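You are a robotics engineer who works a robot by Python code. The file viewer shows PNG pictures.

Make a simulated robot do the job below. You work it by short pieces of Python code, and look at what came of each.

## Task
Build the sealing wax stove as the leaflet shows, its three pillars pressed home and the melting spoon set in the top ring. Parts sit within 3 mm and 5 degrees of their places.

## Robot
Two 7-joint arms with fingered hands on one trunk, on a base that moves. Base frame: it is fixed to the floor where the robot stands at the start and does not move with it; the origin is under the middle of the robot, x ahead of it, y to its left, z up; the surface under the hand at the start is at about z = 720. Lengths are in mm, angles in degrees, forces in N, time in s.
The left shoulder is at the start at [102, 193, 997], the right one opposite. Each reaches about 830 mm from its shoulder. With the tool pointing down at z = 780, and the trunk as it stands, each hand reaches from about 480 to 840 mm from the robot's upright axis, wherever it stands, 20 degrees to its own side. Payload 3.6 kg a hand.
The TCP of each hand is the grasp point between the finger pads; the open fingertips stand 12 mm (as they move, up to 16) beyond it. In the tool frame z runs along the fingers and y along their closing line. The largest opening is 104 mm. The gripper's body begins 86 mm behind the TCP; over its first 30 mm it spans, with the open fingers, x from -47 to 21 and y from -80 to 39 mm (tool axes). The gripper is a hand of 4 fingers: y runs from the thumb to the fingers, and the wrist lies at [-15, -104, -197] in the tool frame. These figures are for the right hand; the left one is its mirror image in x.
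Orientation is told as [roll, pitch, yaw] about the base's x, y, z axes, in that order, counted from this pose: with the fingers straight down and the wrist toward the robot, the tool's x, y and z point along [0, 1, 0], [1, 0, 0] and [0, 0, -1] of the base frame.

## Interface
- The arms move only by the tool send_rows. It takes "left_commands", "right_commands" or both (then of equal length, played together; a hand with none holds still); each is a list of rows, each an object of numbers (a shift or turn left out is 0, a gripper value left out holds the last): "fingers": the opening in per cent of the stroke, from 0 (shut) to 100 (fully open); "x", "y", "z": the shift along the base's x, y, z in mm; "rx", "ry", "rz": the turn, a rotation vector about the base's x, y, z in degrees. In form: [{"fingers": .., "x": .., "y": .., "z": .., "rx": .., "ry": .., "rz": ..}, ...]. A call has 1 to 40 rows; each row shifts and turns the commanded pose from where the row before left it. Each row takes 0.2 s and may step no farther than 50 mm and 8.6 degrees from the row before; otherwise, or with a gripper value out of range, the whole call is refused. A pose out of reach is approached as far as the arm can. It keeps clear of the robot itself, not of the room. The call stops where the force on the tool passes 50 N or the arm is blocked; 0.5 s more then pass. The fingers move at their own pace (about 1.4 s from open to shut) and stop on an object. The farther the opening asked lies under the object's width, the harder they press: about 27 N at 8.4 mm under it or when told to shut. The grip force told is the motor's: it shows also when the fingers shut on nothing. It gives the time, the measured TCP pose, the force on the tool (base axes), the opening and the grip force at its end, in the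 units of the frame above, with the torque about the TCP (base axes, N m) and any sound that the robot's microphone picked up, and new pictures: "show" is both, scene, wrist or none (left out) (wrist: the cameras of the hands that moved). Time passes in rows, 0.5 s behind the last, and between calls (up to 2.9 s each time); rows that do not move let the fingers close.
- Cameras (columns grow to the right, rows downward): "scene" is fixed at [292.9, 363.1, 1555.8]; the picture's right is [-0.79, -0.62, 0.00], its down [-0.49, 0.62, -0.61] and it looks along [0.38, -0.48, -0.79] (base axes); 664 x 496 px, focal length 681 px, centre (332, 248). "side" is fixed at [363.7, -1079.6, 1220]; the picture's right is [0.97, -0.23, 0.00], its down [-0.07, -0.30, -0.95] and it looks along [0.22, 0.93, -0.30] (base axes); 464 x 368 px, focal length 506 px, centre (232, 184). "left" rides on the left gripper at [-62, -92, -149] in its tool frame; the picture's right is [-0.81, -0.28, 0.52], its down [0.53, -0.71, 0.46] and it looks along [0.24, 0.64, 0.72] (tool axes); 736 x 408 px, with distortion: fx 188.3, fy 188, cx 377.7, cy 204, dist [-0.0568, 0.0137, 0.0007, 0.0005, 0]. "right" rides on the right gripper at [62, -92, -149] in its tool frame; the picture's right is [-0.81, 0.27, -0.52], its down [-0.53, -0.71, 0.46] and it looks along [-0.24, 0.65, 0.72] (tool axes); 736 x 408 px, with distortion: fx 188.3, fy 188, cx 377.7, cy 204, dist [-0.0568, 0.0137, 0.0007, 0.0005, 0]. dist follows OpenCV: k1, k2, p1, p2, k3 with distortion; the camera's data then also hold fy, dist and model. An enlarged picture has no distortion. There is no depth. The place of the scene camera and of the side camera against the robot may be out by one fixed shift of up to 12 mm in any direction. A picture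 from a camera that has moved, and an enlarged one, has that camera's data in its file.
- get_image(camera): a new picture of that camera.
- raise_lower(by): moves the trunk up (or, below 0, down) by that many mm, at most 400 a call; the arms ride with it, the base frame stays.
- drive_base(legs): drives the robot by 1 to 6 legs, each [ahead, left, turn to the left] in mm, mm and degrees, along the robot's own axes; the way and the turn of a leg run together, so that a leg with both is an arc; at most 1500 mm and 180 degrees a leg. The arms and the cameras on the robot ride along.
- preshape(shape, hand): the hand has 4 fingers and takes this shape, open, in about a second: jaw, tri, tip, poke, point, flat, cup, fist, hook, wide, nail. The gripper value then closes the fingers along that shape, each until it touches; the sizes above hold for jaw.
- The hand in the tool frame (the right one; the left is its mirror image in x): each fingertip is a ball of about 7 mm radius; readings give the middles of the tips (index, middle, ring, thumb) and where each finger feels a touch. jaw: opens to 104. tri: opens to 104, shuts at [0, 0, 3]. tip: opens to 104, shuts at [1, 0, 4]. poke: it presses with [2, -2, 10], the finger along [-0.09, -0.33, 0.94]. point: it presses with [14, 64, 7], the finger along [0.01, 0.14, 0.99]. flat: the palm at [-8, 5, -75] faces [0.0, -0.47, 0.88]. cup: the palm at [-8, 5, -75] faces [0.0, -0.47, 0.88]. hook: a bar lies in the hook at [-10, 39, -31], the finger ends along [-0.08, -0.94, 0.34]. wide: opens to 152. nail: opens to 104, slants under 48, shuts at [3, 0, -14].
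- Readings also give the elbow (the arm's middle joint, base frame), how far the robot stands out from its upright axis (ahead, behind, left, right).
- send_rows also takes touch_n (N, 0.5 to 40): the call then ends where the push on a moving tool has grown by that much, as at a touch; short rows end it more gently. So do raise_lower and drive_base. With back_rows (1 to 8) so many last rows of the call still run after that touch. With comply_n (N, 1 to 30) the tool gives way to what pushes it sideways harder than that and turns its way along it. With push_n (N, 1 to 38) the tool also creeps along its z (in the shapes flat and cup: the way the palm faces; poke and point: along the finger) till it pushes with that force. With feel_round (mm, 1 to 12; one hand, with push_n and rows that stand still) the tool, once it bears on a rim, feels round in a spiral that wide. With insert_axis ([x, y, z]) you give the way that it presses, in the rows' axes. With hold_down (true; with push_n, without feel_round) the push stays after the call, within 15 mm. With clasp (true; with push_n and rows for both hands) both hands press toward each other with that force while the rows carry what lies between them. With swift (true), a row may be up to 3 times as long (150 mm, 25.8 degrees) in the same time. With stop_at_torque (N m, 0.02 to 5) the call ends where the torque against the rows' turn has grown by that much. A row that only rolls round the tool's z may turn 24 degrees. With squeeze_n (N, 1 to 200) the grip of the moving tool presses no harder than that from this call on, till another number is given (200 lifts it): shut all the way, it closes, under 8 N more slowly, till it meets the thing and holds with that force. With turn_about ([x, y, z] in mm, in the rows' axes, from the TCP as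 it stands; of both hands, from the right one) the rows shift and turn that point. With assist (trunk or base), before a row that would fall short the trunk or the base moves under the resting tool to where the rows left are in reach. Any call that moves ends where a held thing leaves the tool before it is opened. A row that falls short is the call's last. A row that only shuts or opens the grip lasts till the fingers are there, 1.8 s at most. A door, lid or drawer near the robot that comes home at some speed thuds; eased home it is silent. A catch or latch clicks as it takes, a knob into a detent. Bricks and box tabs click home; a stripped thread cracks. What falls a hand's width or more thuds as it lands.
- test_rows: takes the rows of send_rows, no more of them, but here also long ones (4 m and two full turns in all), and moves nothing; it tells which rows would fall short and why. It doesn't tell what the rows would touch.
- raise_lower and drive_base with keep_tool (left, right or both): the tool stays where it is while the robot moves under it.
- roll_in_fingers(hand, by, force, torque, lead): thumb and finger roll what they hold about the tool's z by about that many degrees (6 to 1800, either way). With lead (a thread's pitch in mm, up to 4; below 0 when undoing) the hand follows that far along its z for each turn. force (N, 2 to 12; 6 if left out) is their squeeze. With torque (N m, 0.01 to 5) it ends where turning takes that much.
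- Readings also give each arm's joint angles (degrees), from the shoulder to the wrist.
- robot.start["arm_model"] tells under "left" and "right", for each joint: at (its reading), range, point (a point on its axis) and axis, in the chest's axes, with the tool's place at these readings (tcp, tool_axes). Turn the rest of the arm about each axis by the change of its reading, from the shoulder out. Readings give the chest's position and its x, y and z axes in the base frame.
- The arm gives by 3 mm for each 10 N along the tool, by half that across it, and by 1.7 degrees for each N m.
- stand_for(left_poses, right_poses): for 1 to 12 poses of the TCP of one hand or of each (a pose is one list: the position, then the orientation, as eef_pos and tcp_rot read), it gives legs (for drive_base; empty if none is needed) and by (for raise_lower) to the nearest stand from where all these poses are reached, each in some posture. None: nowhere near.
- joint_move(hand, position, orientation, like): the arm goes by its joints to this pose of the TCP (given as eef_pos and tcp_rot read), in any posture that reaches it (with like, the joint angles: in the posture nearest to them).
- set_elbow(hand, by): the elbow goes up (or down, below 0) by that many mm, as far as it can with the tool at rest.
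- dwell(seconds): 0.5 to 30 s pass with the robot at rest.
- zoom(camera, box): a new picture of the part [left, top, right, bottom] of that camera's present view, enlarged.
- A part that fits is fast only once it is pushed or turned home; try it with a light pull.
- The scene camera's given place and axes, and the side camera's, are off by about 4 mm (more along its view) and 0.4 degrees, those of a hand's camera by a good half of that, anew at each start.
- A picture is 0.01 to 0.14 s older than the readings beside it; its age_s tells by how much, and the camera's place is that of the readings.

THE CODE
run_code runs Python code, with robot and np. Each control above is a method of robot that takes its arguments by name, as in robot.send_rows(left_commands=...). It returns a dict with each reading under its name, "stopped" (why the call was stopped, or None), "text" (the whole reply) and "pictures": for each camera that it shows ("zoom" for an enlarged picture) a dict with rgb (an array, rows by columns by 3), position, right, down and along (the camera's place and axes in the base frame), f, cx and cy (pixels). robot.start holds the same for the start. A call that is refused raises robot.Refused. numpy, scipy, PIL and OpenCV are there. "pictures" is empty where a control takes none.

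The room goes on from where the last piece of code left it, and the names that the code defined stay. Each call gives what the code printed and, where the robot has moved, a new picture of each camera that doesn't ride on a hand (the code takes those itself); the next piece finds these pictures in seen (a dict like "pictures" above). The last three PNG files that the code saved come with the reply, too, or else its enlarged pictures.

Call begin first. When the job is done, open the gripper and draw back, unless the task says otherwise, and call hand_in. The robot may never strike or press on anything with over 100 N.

Request:
begin()

```text
The code runs in /workdir/runs/start0.
time: 0.0
left_eef_pos: [474.0, 213.4, 958.5]
left_tcp_rot: [-0.1, 0.1, 0.1]
left_ft_force: [-0.3, 0.1, 0.6]
left_ft_torque: [0.02, -0.03, -0.01]
left_grip_width: 103.9
left_gripper_force: 0.0
left_shape: jaw
left_fingertips: [[-6.1, 57.9, 2.4], [11.2, 58.8, 4.5], [28.3, 60.1, -0.4], [-0.1, -59.1, 2.7]]
left_joint angles: [111.3, 52.7, -32.5, 128.6, 71.6, -115.2, 56.1]
left_elbow: [302.7, 431.2, 964.0]
right_eef_pos: [513.4, -166.4, 1017.5]
right_tcp_rot: [-0.1, 0.0, 0.0]
right_ft_force: [0.2, 0.5, -0.3]
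right_ft_torque: [-0.02, 0.02, 0.01]
right_grip_width: 103.7
right_gripper_force: 0.0
right_shape: jaw
right_fingertips: [[6.2, 58.1, 3.6], [-10.5, 59.3, 4.6], [-28.2, 58.4, -0.5], [0.0, -58.8, 2.6]]
right_joint angles: [129.6, 42.7, -46.7, 113.9, -108.0, 114.9, -122.5]
right_elbow: [343.6, -388.6, 1023.4]
trunk travel left (down, up): [-225.0, 311.0]
robot x, y, heading: [2.6, -0.0, -0.1]
stands out: [590.0, 294.0, 508.0, 465.0]
chest position: [86.2, -0.5, 1010.3]
chest axes: [[0.7872, 0.0, -0.6166], [0.0, 1.0, 0.0], [0.6166, 0.0, 0.7872]]
at 0 s; pictures: scene, side
```

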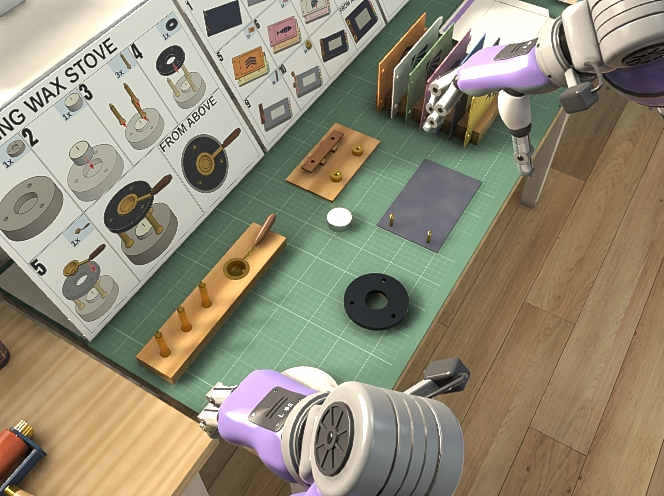

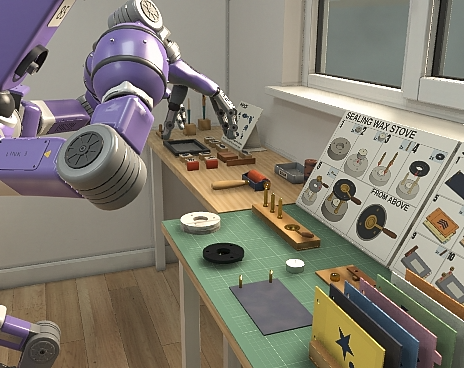

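```python
from PIL import Image
import cv2, json
def save(p,name):
    Image.fromarray(p['rgb'] if isinstance(p,dict) else p).save(name)
print({k:(v if k not in('pictures',) else list(v)) for k,v in robot.start.items() if k!='text'})
r=robot.zoom(camera='scene',box=[0,0,270,340]); save(r['pictures']['zoom'],'a.png'); print(r['text'])
r=robot.zoom(camera='side',box=[290,105,464,270]); save(r['pictures']['zoom'],'b.png')
r=robot.zoom(camera='side',box=[160,180,340,290]); save(r['pictures']['zoom'],'c.png')
```

```text
{'stopped': None, 'time': 0.0, 'left_eef_pos': [474.0, 213.4, 958.5], 'left_tcp_rot': [-0.1, 0.1, 0.1], 'left_ft_force': [-0.3, 0.1, 0.6], 'left_ft_torque': [0.02, -0.03, -0.01], 'left_grip_width': 103.9, 'left_gripper_force': 0.0, 'left_shape': 'jaw', 'left_fingertips': [[-6.1, 57.9, 2.4], [11.2, 58.8, 4.5], [28.3, 60.1, -0.4], [-0.1, -59.1, 2.7]], 'left_joint angles': [111.3, 52.7, -32.5, 128.6, 71.6, -115.2, 56.1], 'left_elbow': [302.7, 431.2, 964.0], 'right_eef_pos': [513.4, -166.4, 1017.5], 'right_tcp_rot': [-0.1, 0.0, 0.0], 'right_ft_force': [0.2, 0.5, -0.3], 'right_ft_torque': [-0.02, 0.02, 0.01], 'right_grip_width': 103.7, 'right_gripper_force': 0.0, 'right_shape': 'jaw', 'right_fingertips': [[6.2, 58.1, 3.6], [-10.5, 59.3, 4.6], [-28.2, 58.4, -0.5], [0.0, -58.8, 2.6]], 'right_joint angles': [129.6, 42.7, -46.7, 113.9, -108.0, 114.9, -122.5], 'right_elbow': [343.6, -388.6, 1023.4], 'trunk travel left (down, up)': [-225.0, 311.0], 'robot x, y, heading': [2.6, -0.0, -0.1], 'stands out': [590.0, 294.0, 508.0, 465.0], 'chest position': [86.2, -0.5, 1010.3], 'chest axes': [[0.7872, 0.0, -0.6166], [0.0, 1.0, 0.0], [0.6166, 0.0, 0.7872]], 'pictures': ['scene', 'right', 'left', 'side'], 'arm_model': {'left': {'at': [111.27, 52.72, -32.46, 128.64, 71.6, -115.17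, 56.06], 'range': [[-66.0, 170.0], [-23.0, 147.0], [-147.0, 147.0], [2.0, 144.0], [-164.0, 164.0], [-115.0, 115.0], [-172.0, 172.0]], 'point': [[20.0, 124.6, 0.0], [20.0, 192.6, 0.0], [72.8, 267.1, 20.6], [198.8, 431.4, 96.0], [187.4, 374.4, 173.2], [132.5, 227.4, 290.3], [185.6, 227.4, 276.2]], 'axis': [[0.0, -1.0, 0.0], [-0.3628, 0.0, 0.9319], [-0.5644, -0.7957, -0.2197], [0.8204, -0.511, -0.2566], [0.2807, 0.7508, -0.5979], [-0.2137, -0.5584, -0.8016], [-0.9662, 0.0, 0.2576]], 'slides': [False, False, False, False, False, False, False], 'tcp': [336.3, 212.4, 199.5], 'tool_axes': [[0.0, 1.0, 0.0], [0.7873, 0.0, 0.6166], [0.6166, 0.0, -0.7873]]}, 'right': {'at': [129.64, 42.66, -46.74, 113.94, -107.95, 114.95, -122.54], 'range': [[-66.0, 170.0], [-23.0, 147.0], [-147.0, 147.0], [2.0, 144.0], [-164.0, 164.0], [-115.0, 115.0], [-172.0, 172.0]], 'point': [[20.0, -124.6, 0.0], [20.0, -192.6, 0.0], [73.0, -256.0, 43.9], [195.0, -388.4, 171.0], [183.4, -329.7, 246.9], [128.2, -180.0, 360.4], [181.3, -180.0, 346.2]], 'axis': [[0.0, -1.0, 0.0], [0.638, 0.0, -0.77], [0.5663, -0.6776, 0.4692], [-0.8222, -0.504, 0.2645], [-0.2822, 0.7645, 0.5796], [-0.2168, 0.5378, -0.8147], [0.9664, 0.0, -0.2572]], 'slides': [False, False, False, False, False, False, False], 'tcp': [332.1, -165.0, 269.6], 'tool_axes': [[0.0, 1.0, -0.0001], [0.787, 0.0, 0.617], [0.617, -0.0001, -0.787]]}}}
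1.46 times; it has an f, cx and cy of its own
at 0 s; pictures: a.png, b.png, c.png
```

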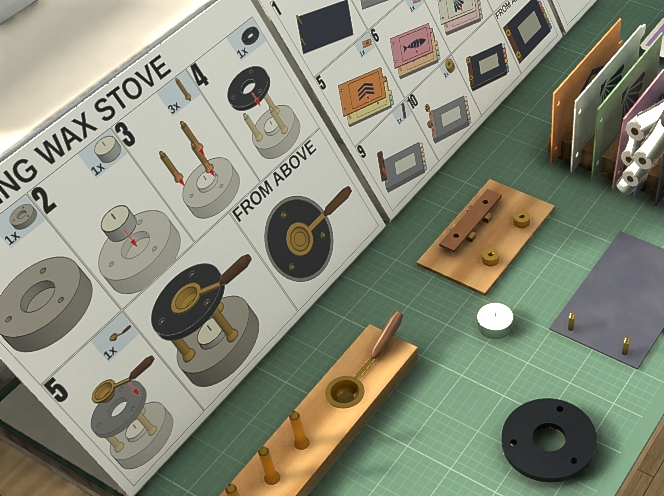

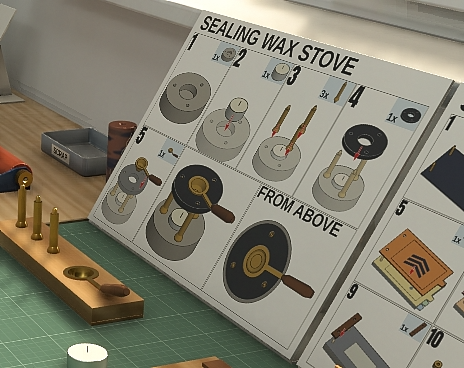

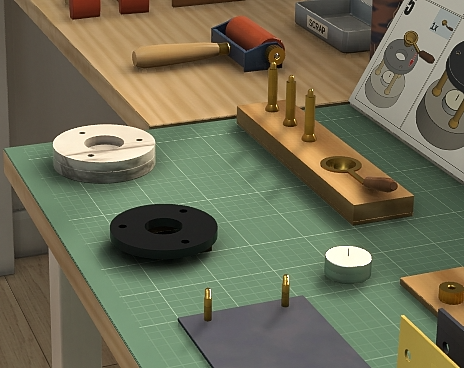

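```python
def Z(cam,box,name=None):
    r=robot.zoom(camera=cam,box=list(box)); p=r['pictures']['zoom']
    if name: save(p,name)
    return p
p=Z('scene',[0,90,130,260],'a.png');p=Z('scene',[100,10,230,160],'b.png');p=Z('scene',[50,120,260,330],'c.png')
print({k:v for k,v in p.items() if k!='rgb'},p['rgb'].shape)
```

```text
{'position': array([ 292.9,  363.1, 1555.8]), 'right': array([-0.7874, -0.6164,  0.    ]), 'down': array([-0.4886,  0.6242, -0.6096]), 'along': array([ 0.3757, -0.48  , -0.7927]), 'f': 1609.3, 'cx': 750.1, 'cy': 302.3, 'age_s': 0.024} (496, 664, 3)
at 0 s; pictures: a.png, b.png, c.png
```

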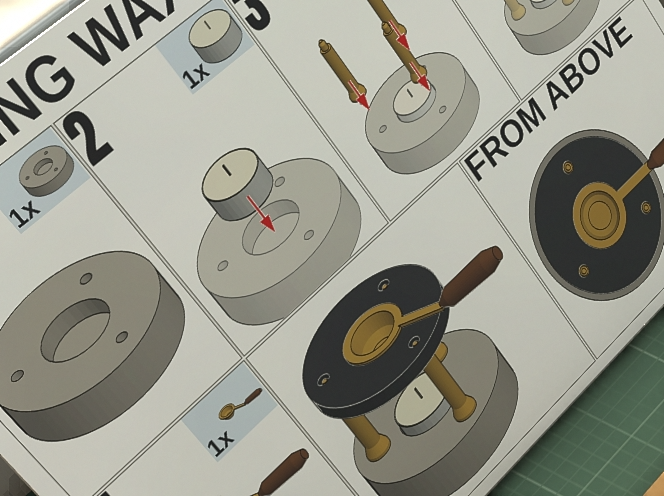

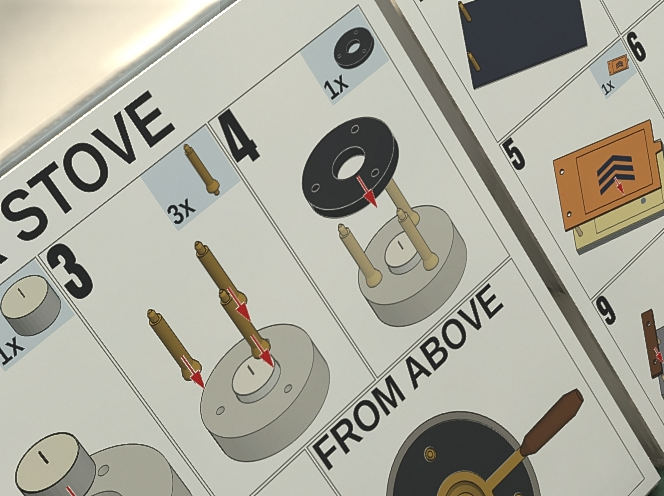

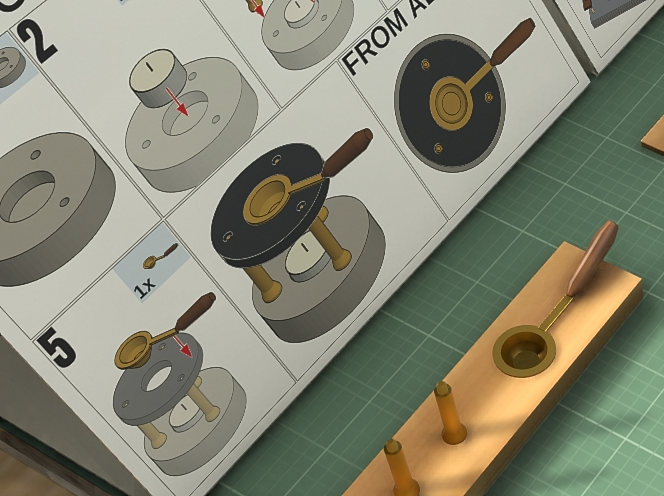

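```python
save(robot.start['pictures']['left'],'a.png');save(robot.start['pictures']['right'],'b.png')
print({k:v for k,v in robot.start['pictures']['left'].items() if k!='rgb'})
p=Z('scene',[130,200,310,390],'c.png')
```

```text
{'position': array([ 381.2,  150.3, 1107.7]), 'right': array([-0.2741, -0.8105, -0.5175]), 'down': array([-0.7128,  0.5325, -0.4564]), 'along': array([ 0.6455,  0.2438, -0.7238]), 'f': 188.3, 'cx': 377.7, 'cy': 204.0, 'fy': 188.0, 'dist': array([-0.0568,  0.0137,  0.0007,  0.0005,  0.    ]), 'model': 'radial', 'age_s': 0.031}
at 0 s; pictures: a.png, b.png, c.png
```

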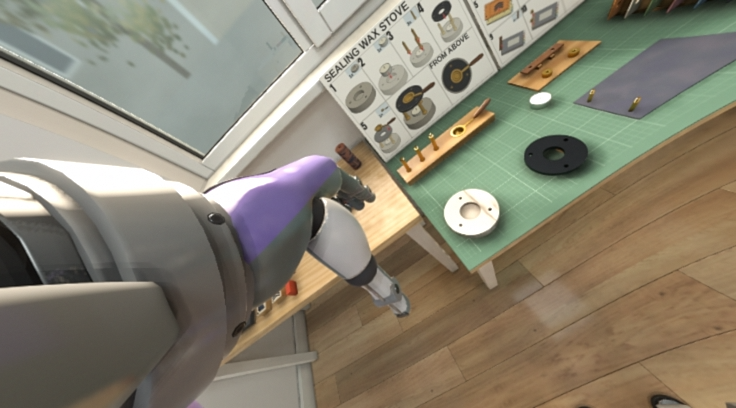

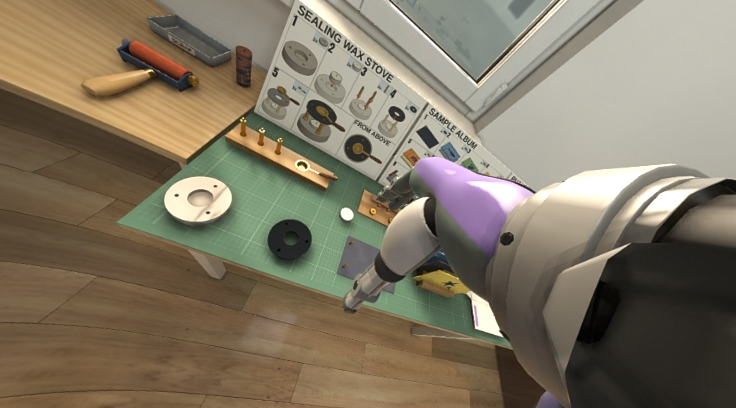

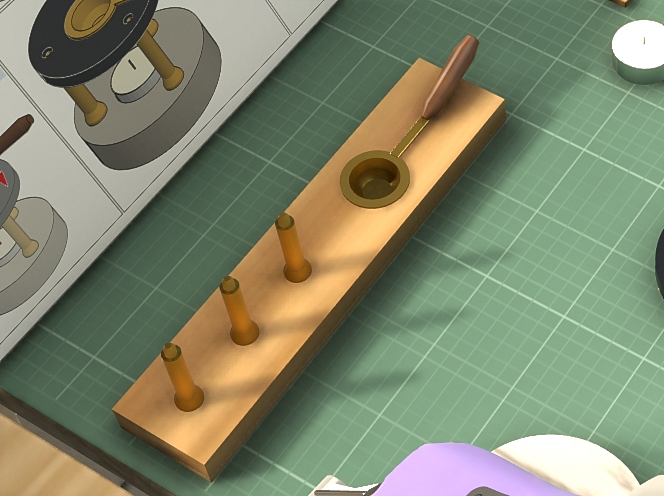

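```python
from scipy.spatial.transform import Rotation as Rot
np.set_printoptions(precision=2,suppress=True)
def ray(p,u,v):
    if 'dist' in p and p.get('dist') is not None and np.any(p['dist']):
        K=np.array([[p['f'],0,p['cx']],[0,p.get('fy',p['f']),p['cy']],[0,0,1.]])
        x,y=cv2.undistortPointsIter(np.array([[[u,v]]],float),K,np.array(p['dist'],float),None,None,(3,100,1e-9))[0,0]
    else:
        x=(u-p['cx'])/p['f'];y=(v-p['cy'])/p['f']
    d=x*np.array(p['right'])+y*np.array(p['down'])+np.array(p['along'])
    return np.array(p['position'],float),d/np.linalg.norm(d)
def onz(p,u,v,z):
    o,d=ray(p,u,v);return o+d*(z-o[2])/d[2]
def proj(p,X):
    X=np.atleast_2d(np.array(X,float))-p['position']
    c=np.stack([X@p['right'],X@p['down'],X@p['along']],1)
    if 'dist' in p and p.get('dist') is not None and np.any(p['dist']):
        K=np.array([[p['f'],0,p['cx']],[0,p.get('fy',p['f']),p['cy']],[0,0,1.]])
        return cv2.projectPoints(c,np.zeros(3),np.zeros(3),K,np.array(p['dist'],float))[0][:,0]
    return np.stack([p['cx']+p['f']*c[:,0]/c[:,2],p['cy']+p['f']*c[:,1]/c[:,2]],1)
def tri(obs):
    A=np.zeros((3,3));b=np.zeros(3);R=[]
    for p,u,v in obs:
        o,d=ray(p,u,v);M=np.eye(3)-np.outer(d,d);A+=M;b+=M@o;R.append((o,M))
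    X=np.linalg.solve(A,b)
    return X,[round(float(np.linalg.norm(M@(X-o))),2) for o,M in R]
sA=Z('side',[245,185,325,255],'a.png')
sB=Z('side',[175,200,255,270],'b.png')
sC=Z('scene',[310,190,430,340],'c.png')
```

```text
at 0 s; pictures: a.png, b.png, c.png
```

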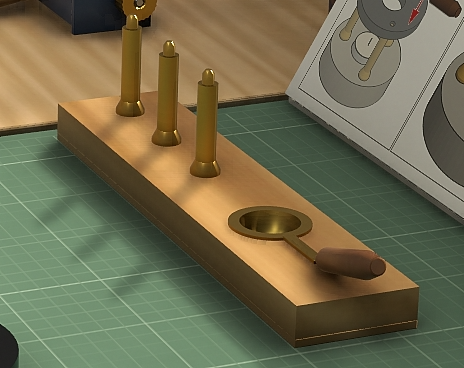

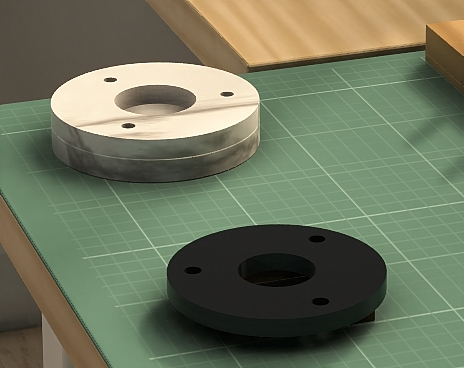

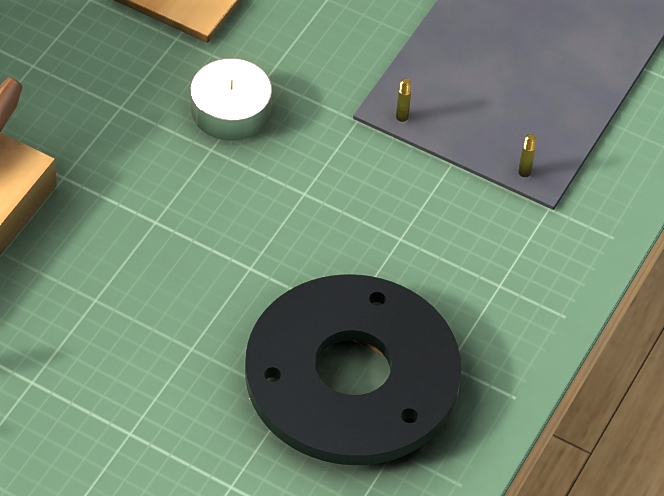

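```python
print('ring holes')
for a,b in [((272,374),(316,239)),((377,299),(320,301)),((409,415),(192,270))]:
    print(tri([(sC,*a),(sB,*b)]))
sD=p
print('pillar tops')
for a,b in [((171,347),(132,16)),((229,280),(168,42)),((285,217),(208,70))]:
    print(tri([(sD,*a),(sA,*b)]))
print('spoon',tri([(sD,375,179),(sA,270,222)]),tri([(sD,471,40),(sA,379,267)]))
print('tray corners',tri([(sD,504,99),(sA,296,306)]),tri([(sD,421,58),(sA,418,287)]),tri([(sD,206,467),(sA,58,103)]))
print('base',[onz(sB,*q,745) for q in [(110,79),(227,94),(128,125),(155,99)]])
sE=Z('side',[198,235,250,275],'a.png')
sF=Z('side',[275,245,315,280],'b.png')
sG=Z('scene',[335,265,420,340],'c.png')
```

```text
ring holes
(array([597.48, -68.89, 744.09]), [2.46, 2.46])
(array([ 584.94, -128.37,  744.41]), [2.75, 2.75])
(array([539.77, -87.85, 744.54]), [2.86, 2.86])
pillar tops
(array([744.82, 148.99, 798.75]), [2.29, 2.29])
(array([749.94, 104.3 , 799.24]), [2.04, 2.04])
(array([755.31,  59.28, 799.32]), [2.37, 2.37])
spoon (array([764.  , -10.37, 748.68]), [1.78, 1.78]) (array([ 776.98, -109.37,  767.07]), [1.36, 1.36])
tray corners (array([744.3 , -98.84, 747.78]), [1.44, 1.44]) (array([802.93, -92.22, 747.75]), [1.39, 1.39]) (array([711.85, 171.18, 746.36]), [3.05, 3.05])
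base [array([543.66, 137.89, 745.  ]), array([595.94, 104.83, 745.  ]), array([542.58,  76.45, 745.  ]), array([560.7 , 106.37, 745.  ])]
at 0 s; pictures: a.png, b.png, c.png
```

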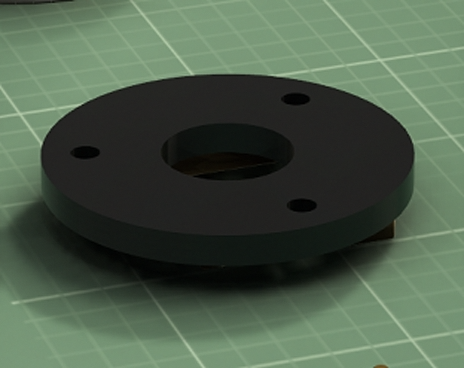

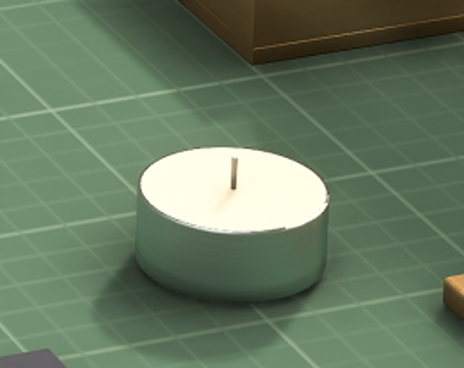

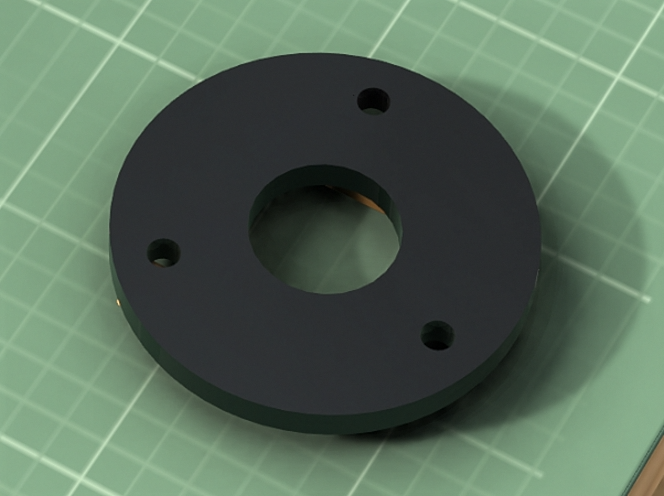

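```python
R0=np.array([[0,1,0],[1,0,0],[0,0,-1.]]).T
def RM(rpy): return Rot.from_euler('xyz',rpy,degrees=True).as_matrix()@R0
def RPY(R): return Rot.from_matrix(R@R0.T).as_euler('xyz',degrees=True)
S=dict(robot.start)
def upd(r):
    global S
    S.update({k:v for k,v in r.items() if k not in('pictures','text')});return r
def pose(h): return np.array(S[h+'_eef_pos'],float),RM(S[h+'_tcp_rot'])
def st(h,r=None):
    print(h,'t',S['time'],'pos',S[h+'_eef_pos'],'rot',S[h+'_tcp_rot'],'F',S[h+'_ft_force'],'T',S[h+'_ft_torque'],'w',S[h+'_grip_width'],'gf',S[h+'_gripper_force'],'stop',S.get('stopped'))
def mkrows(d,rv=(0,0,0),step=30,astep=6,fingers=None,n=None):
    d=np.array(d,float);rv=np.array(rv,float)
    if n is None: n=int(max(1,np.ceil(np.linalg.norm(d)/step),np.ceil(np.linalg.norm(rv)/astep)))
    row=dict(zip(['x','y','z','rx','ry','rz'],map(float,list(d/n)+list(rv/n))))
    if fingers is not None: row['fingers']=float(fingers)
    return [dict(row) for _ in range(n)]
def send(h,rows,**kw):
    r=upd(robot.send_rows(**{h+'_commands':rows},**kw));return r
def delta(h,pos=None,rpy=None):
    p,R=pose(h)
    d=np.zeros(3) if pos is None else np.array(pos,float)-p
    rv=np.zeros(3) if rpy is None else Rot.from_matrix(RM(rpy)@R.T).as_rotvec(degrees=True)
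    return d,rv
def goto(h,pos=None,rpy=None,step=30,astep=6,fingers=None,quiet=False,**kw):
    d,rv=delta(h,pos,rpy)
    rows=mkrows(d,rv,step,astep,fingers)
    for i in range(0,len(rows),40):
        r=send(h,rows[i:i+40],**kw)
        if r['stopped']: break
    if not quiet: st(h)
    return r
def test(h,pos=None,rpy=None):
    d,rv=delta(h,pos,rpy)
    r=robot.test_rows(**{h+'_commands':mkrows(d,rv,45,8)});print(r['text']);return r
def img(cam,name=None):
    p=robot.get_image(camera=cam)['pictures'][cam]
    if name: save(p,name)
    return p
test('left',[480,390,950],[0,0,0])
r=goto('left',[480,390,950],[0,0,0]);print(r['text'])
```

```text
every row is in reach
left fingertips at the last pose, as now bent (base frame): [[538.0, 383.0, 948.0], [539.0, 400.0, 947.0], [540.0, 417.0, 951.0], [421.0, 389.0, 949.0]]
left t 1.7 pos [480.2, 388.6, 951.4] rot [-0.2, 0.1, 0.0] F [0.7, -0.4, -0.4] T [-0.02, 0.01, -0.01] w 103.9 gf 0.1 stop None
time: 1.7
left_eef_pos: [480.2, 388.6, 951.4]
left_tcp_rot: [-0.2, 0.1, 0.0]
left_ft_force: [0.7, -0.4, -0.4]
left_ft_torque: [-0.02, 0.01, -0.01]
left_grip_width: 103.9
left_gripper_force: 0.1
left_shape: jaw
left_fingertips: [[-6.1, 57.9, 2.4], [11.2, 58.8, 4.5], [28.3, 60.1, -0.4], [-0.1, -59.1, 2.7]]
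left_joint angles: [96.9, 86.0, -27.9, 113.8, 84.4, -86.1, 25.7]
left_elbow: [143.7, 504.5, 1004.1]
right_eef_pos: [513.5, -166.5, 1017.5]
right_tcp_rot: [-0.1, 0.0, 0.0]
right_ft_force: [0.4, -0.9, 0.9]
right_ft_torque: [0.04, 0.01, 0.02]
right_grip_width: 103.7
right_gripper_force: 0.1
right_shape: jaw
right_fingertips: [[6.2, 58.1, 3.6], [-10.5, 59.3, 4.6], [-28.2, 58.4, -0.5], [0.0, -58.8, 2.6]]
right_joint angles: [129.3, 42.8, -46.8, 114.1, -108.1, 114.7, -122.5]
right_elbow: [344.4, -388.6, 1023.5]
left joints allow a turn about the tool's z of: [90.0, -40.0]
trunk travel left (down, up): [-225.0, 311.0]
robot x, y, heading: [2.6, -0.0, -0.1]
stands out: [590.0, 294.0, 568.0, 465.0]
chest position: [85.7, 0.4, 1012.2]
chest axes: [[0.7882, 0.0, -0.6154], [0.0, 1.0, 0.0001], [0.6154, -0.0001, 0.7882]]
at 2 s; pictures: scene, side
```

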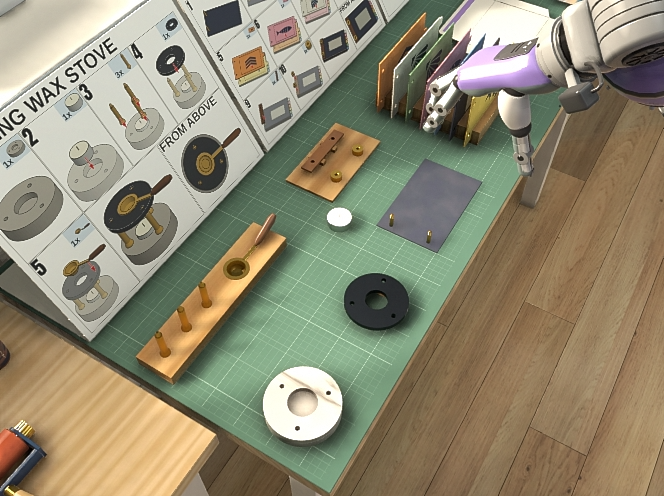

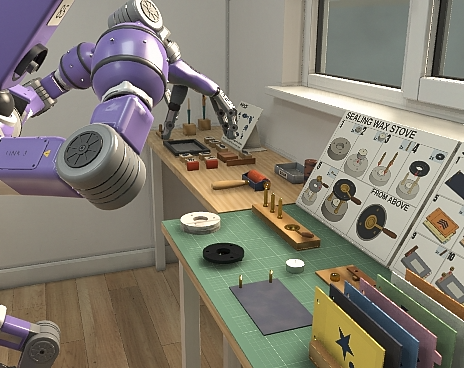

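```python
ref_scene=seen['scene'];ref_side=seen['side']
sH=Z('scene',[250,360,360,450],'a.png')
test('right',[600,-30,900],[0,0,0])
r=goto('right',[600,-30,900],[0,0,0])
pR=img('right','b.png')
def zoomat(cam,p,X,w,name=None):
    u,v=proj(p,X)[0];H,W=p['rgb'].shape[:2];h=w*H/W
    b=[u-w/2,v-h/2,u+w/2,v+h/2]
    if b[0]<0:b[2]-=b[0];b[0]=0
    if b[1]<0:b[3]-=b[1];b[1]=0
    if b[2]>W:b[0]-=b[2]-W;b[2]=W
    if b[3]>H:b[1]-=b[3]-H;b[3]=H
    return Z(cam,[int(round(x)) for x in b],name)
z1=zoomat('right',pR,[560,106,745],150,'c.png')
print({k:v for k,v in z1.items() if k!='rgb'})
```

```text
every row is in reach
right fingertips at the last pose, as now bent (base frame): [[658.0, -22.0, 897.0], [659.0, -39.0, 896.0], [659.0, -56.0, 900.0], [541.0, -28.0, 898.0]]
right t 3.6 pos [600.0, -27.4, 900.0] rot [-0.2, 0.1, 0.0] F [0.0, 0.0, -0.2] T [0.02, 0.01, -0.01] w 103.6 gf 0.1 stop None
{'position': array([ 509.6,   33.8, 1049.5]), 'right': array([ 0.28, -0.81,  0.52]), 'down': array([-0.71, -0.53, -0.45]), 'along': array([ 0.64, -0.24, -0.73]), 'f': 846.1, 'cx': 1102.4, 'cy': -28.0, 'age_s': 0.039}
at 4 s; pictures: scene, side, a.png, b.png, c.png
```

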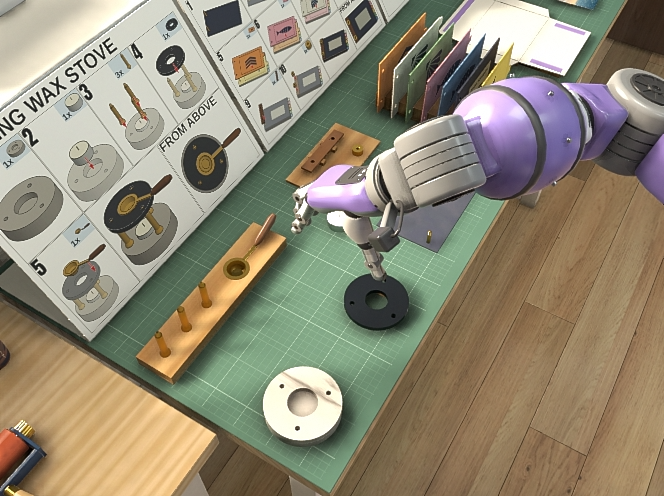

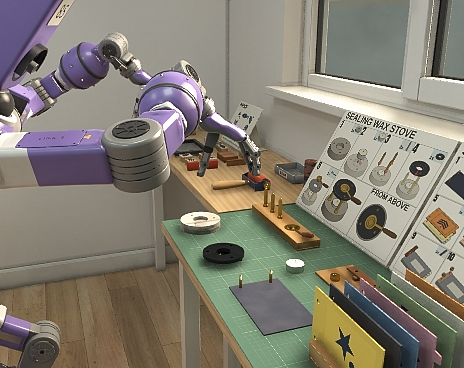

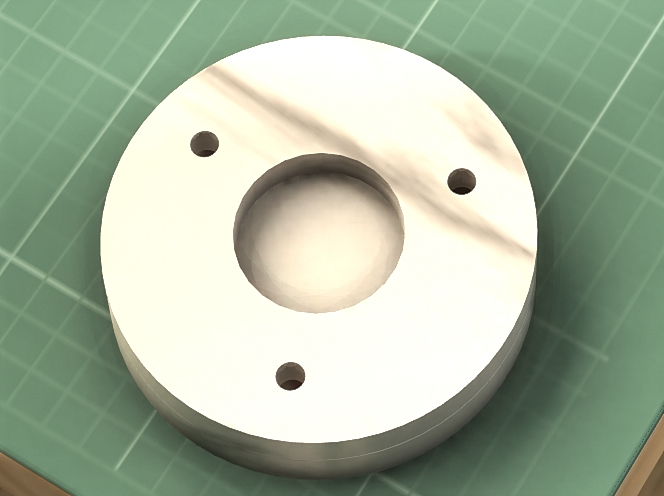

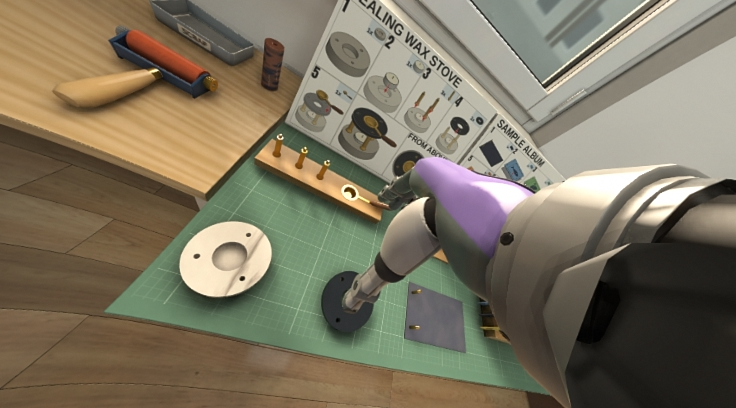

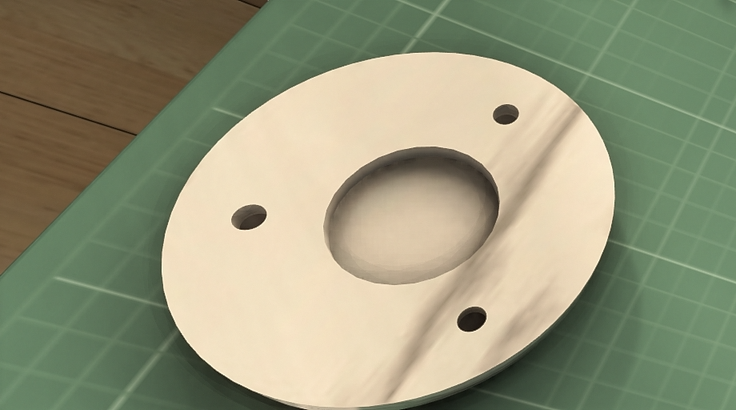

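```python
upd(robot.dwell(seconds=0.5));st('right')
L1=Z('scene',[160,110,270,210],'a.png')
L2=Z('side',[335,185,425,255],'b.png')
L3=Z('right',[280,20,480,180],'c.png')
```

```text
right t 4.1 pos [599.8, -27.6, 900.4] rot [-0.1, 0.0, 0.0] F [-1.2, -0.2, 0.2] T [-0.01, -0.01, 0.03] w 103.6 gf 0.1 stop None
at 4 s; pictures: scene, side, a.png, b.png, c.png
```

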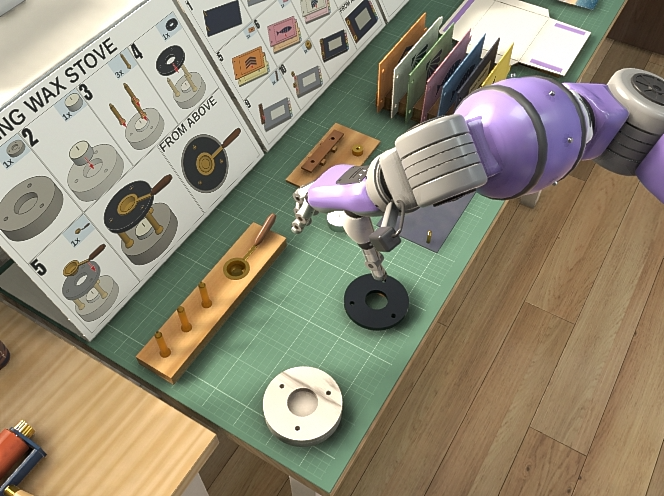

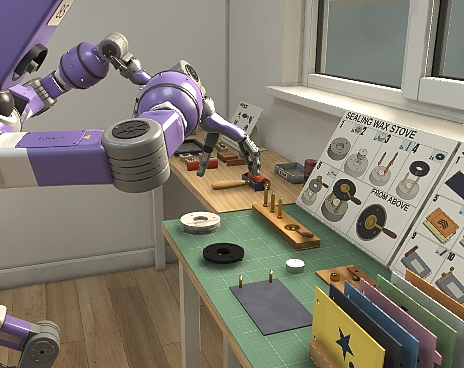

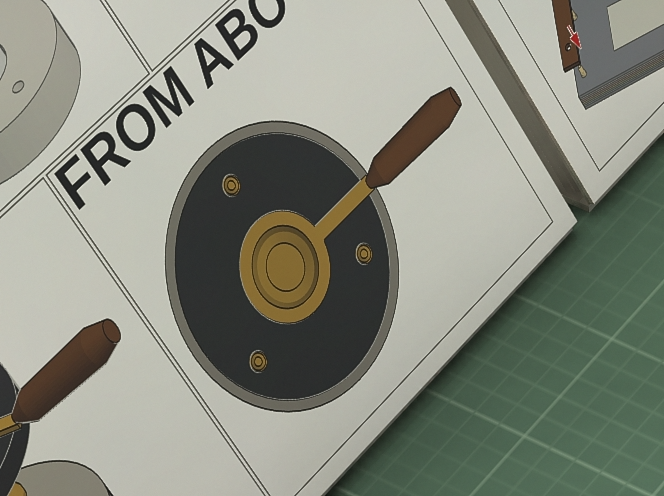

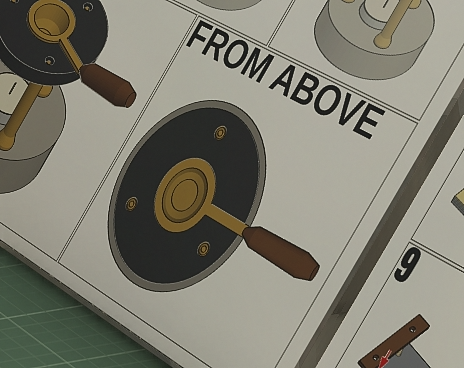

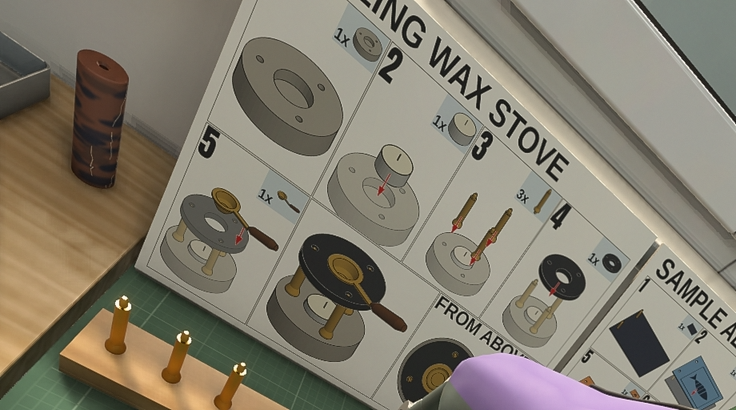

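```python
P=[tri([(L1,*a),(L2,*b)]) for a,b in [((231,185),(220,133)),((364,253),(203,249)),((258,361),(131,204)),((285,267),(183,197)),((454,96),(314,271)),((552,222),(276,380))][:5]]
for x in P: print(x)
P=np.array([x[0] for x in P]);c=P[3]
n=np.cross(P[1]-P[0],P[2]-P[0]);n/=np.linalg.norm(n)
if n[0]>0:n=-n
ex=np.cross([0,0,1],n);ex/=np.linalg.norm(ex);ey=np.cross(n,ex)
print(n,ex,ey)
for q in P: print(np.degrees(np.arctan2((q-c)@ey,(q-c)@ex)),np.linalg.norm(q-c))
def rectify(p,c,ex,ey,w,h,s,name=None):
    xs=(np.arange(int(w*s))-w*s/2)/s;ys=-(np.arange(int(h*s))-h*s/2)/s
    X=np.array(c)[None,None]+xs[None,:,None]*np.array(ex)+ys[:,None,None]*np.array(ey)
    uv=proj(p,X.reshape(-1,3)).reshape(len(ys),len(xs),2).astype(np.float32)
    o=cv2.remap(p['rgb'],uv[...,0],uv[...,1],cv2.INTER_CUBIC)
    if name: save(o,name)
    return o
o=rectify(L1,c,ex,ey,200,150,4,'a.png')
print([tri([(sH,*a),(z1,*b)]) for a,b in [((204,144),(506,114)),((461,181),(472,319)),((290,376),(249,217))]])
```

```text
(array([ 932.28, -109.03,  815.41]), [0.08, 0.08])
(array([ 911.45, -139.32,  774.68]), [0.23, 0.23])
(array([905.2 , -84.48, 774.35]), [0.4, 0.4])
(array([ 916.2 , -110.91,  787.52]), [0.17, 0.17])
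(array([ 926.87, -201.03,  789.14]), [0.15, 0.15])
[-0.86 -0.09  0.51] [ 0.11 -0.99  0.  ] [0.5  0.06 0.86]
90.18705316251604 32.252985615827335
-28.479081335083812 31.527789215087832
-150.69372635280385 31.51573229882957
0.0 0.0
1.1160942303729606 90.76413186254952
[(array([589.74,  93.36, 752.95]), [3.39, 3.39]), (array([538.39,  64.33, 750.97]), [4.82, 4.82]), (array([540.02, 123.85, 747.55]), [4.41, 4.41])]
at 4 s; pictures: a.png
```

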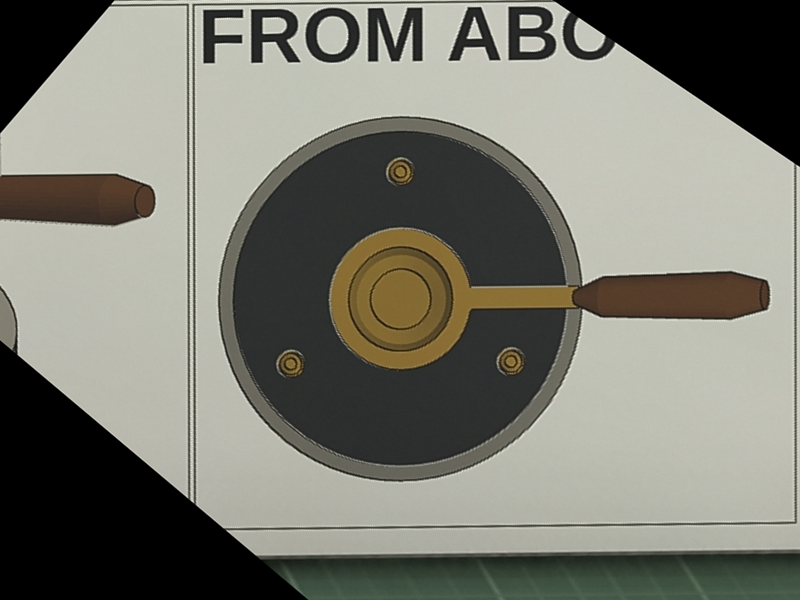

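```python
views=[]
def grab(h,targets):
    upd(robot.dwell(seconds=0.5))
    p=img(h);d={'h':h,'full':p,'pose':pose(h)}
    for k,(X,wmm) in targets.items():
        u,v=proj(p,X)[0]
        dep=(np.array(X)-p['position'])@p['along']
        if dep>20 and 30<u<706 and 20<v<388:
            w=max(123,min(400,wmm*188/dep))
            d[k]=zoomat(h,p,X,w)
    views.append(d);return d
T={'base':([556,100,745],230),'ring':([570,-98,742],230),'pil':([748,100,780],230),'candle':([680,-150,735],120),'spoon':([768,-55,750],230)}
grab('right',T)
for pos,rpy in [([560,30,860],[0,0,0]),([630,40,880],[0,0,30]),([560,10,880],[0,0,-30]),([680,20,880],[0,0,0]),([600,-170,880],[0,0,0])]:
    goto('right',pos,rpy);grab('right',T)
def mosaic(ims,cols,name,scale=1):
    H=max(i.shape[0] for i in ims);W=max(i.shape[1] for i in ims)
    rows=(len(ims)+cols-1)//cols
    M=np.zeros((rows*H,cols*W,3),np.uint8)
    for k,i in enumerate(ims): M[k//cols*H:k//cols*H+i.shape[0],k%cols*W:k%cols*W+i.shape[1]]=i
    if scale!=1: M=cv2.resize(M,None,fx=scale,fy=scale,interpolation=cv2.INTER_AREA)
    save(M,name)
for k,nm in [('base','a.png'),('ring','b.png'),('pil','c.png')]:
    print(k,[i for i,v in enumerate(views) if k in v])
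    mosaic([v[k]['rgb'] for v in views if k in v],2,nm)
```

```text
right t 5.7 pos [560.9, 29.2, 858.4] rot [-0.1, -0.1, 0.0] F [0.4, 0.4, -0.6] T [-0.02, -0.06, 0.01] w 103.6 gf 0.1 stop None
right t 7.9 pos [630.6, 38.8, 881.8] rot [0.3, -0.1, 30.0] F [-0.4, 0.2, 0.6] T [-0.03, 0.0, 0.01] w 103.6 gf 0.0 stop None
right t 11.0 pos [559.3, 10.8, 879.2] rot [0.1, -0.1, -30.0] F [0.4, 0.7, -0.4] T [0.02, 0.0, 0.0] w 103.6 gf 0.0 stop None
right t 12.9 pos [679.9, 20.1, 881.2] rot [0.1, 0.0, -0.2] F [0.1, -0.2, 0.5] T [0.0, 0.0, -0.01] w 103.6 gf 0.0 stop None
right t 15.2 pos [598.7, -171.1, 878.8] rot [-0.1, -0.1, 0.4] F [0.2, 0.0, 0.1] T [0.0, 0.02, -0.02] w 103.6 gf 0.2 stop None
base [0, 1, 2, 3, 4, 5]
ring [0, 1, 3, 4, 5]
pil [0, 1, 2, 3, 4, 5]
at 16 s; pictures: scene, side, a.png, b.png, c.png
```

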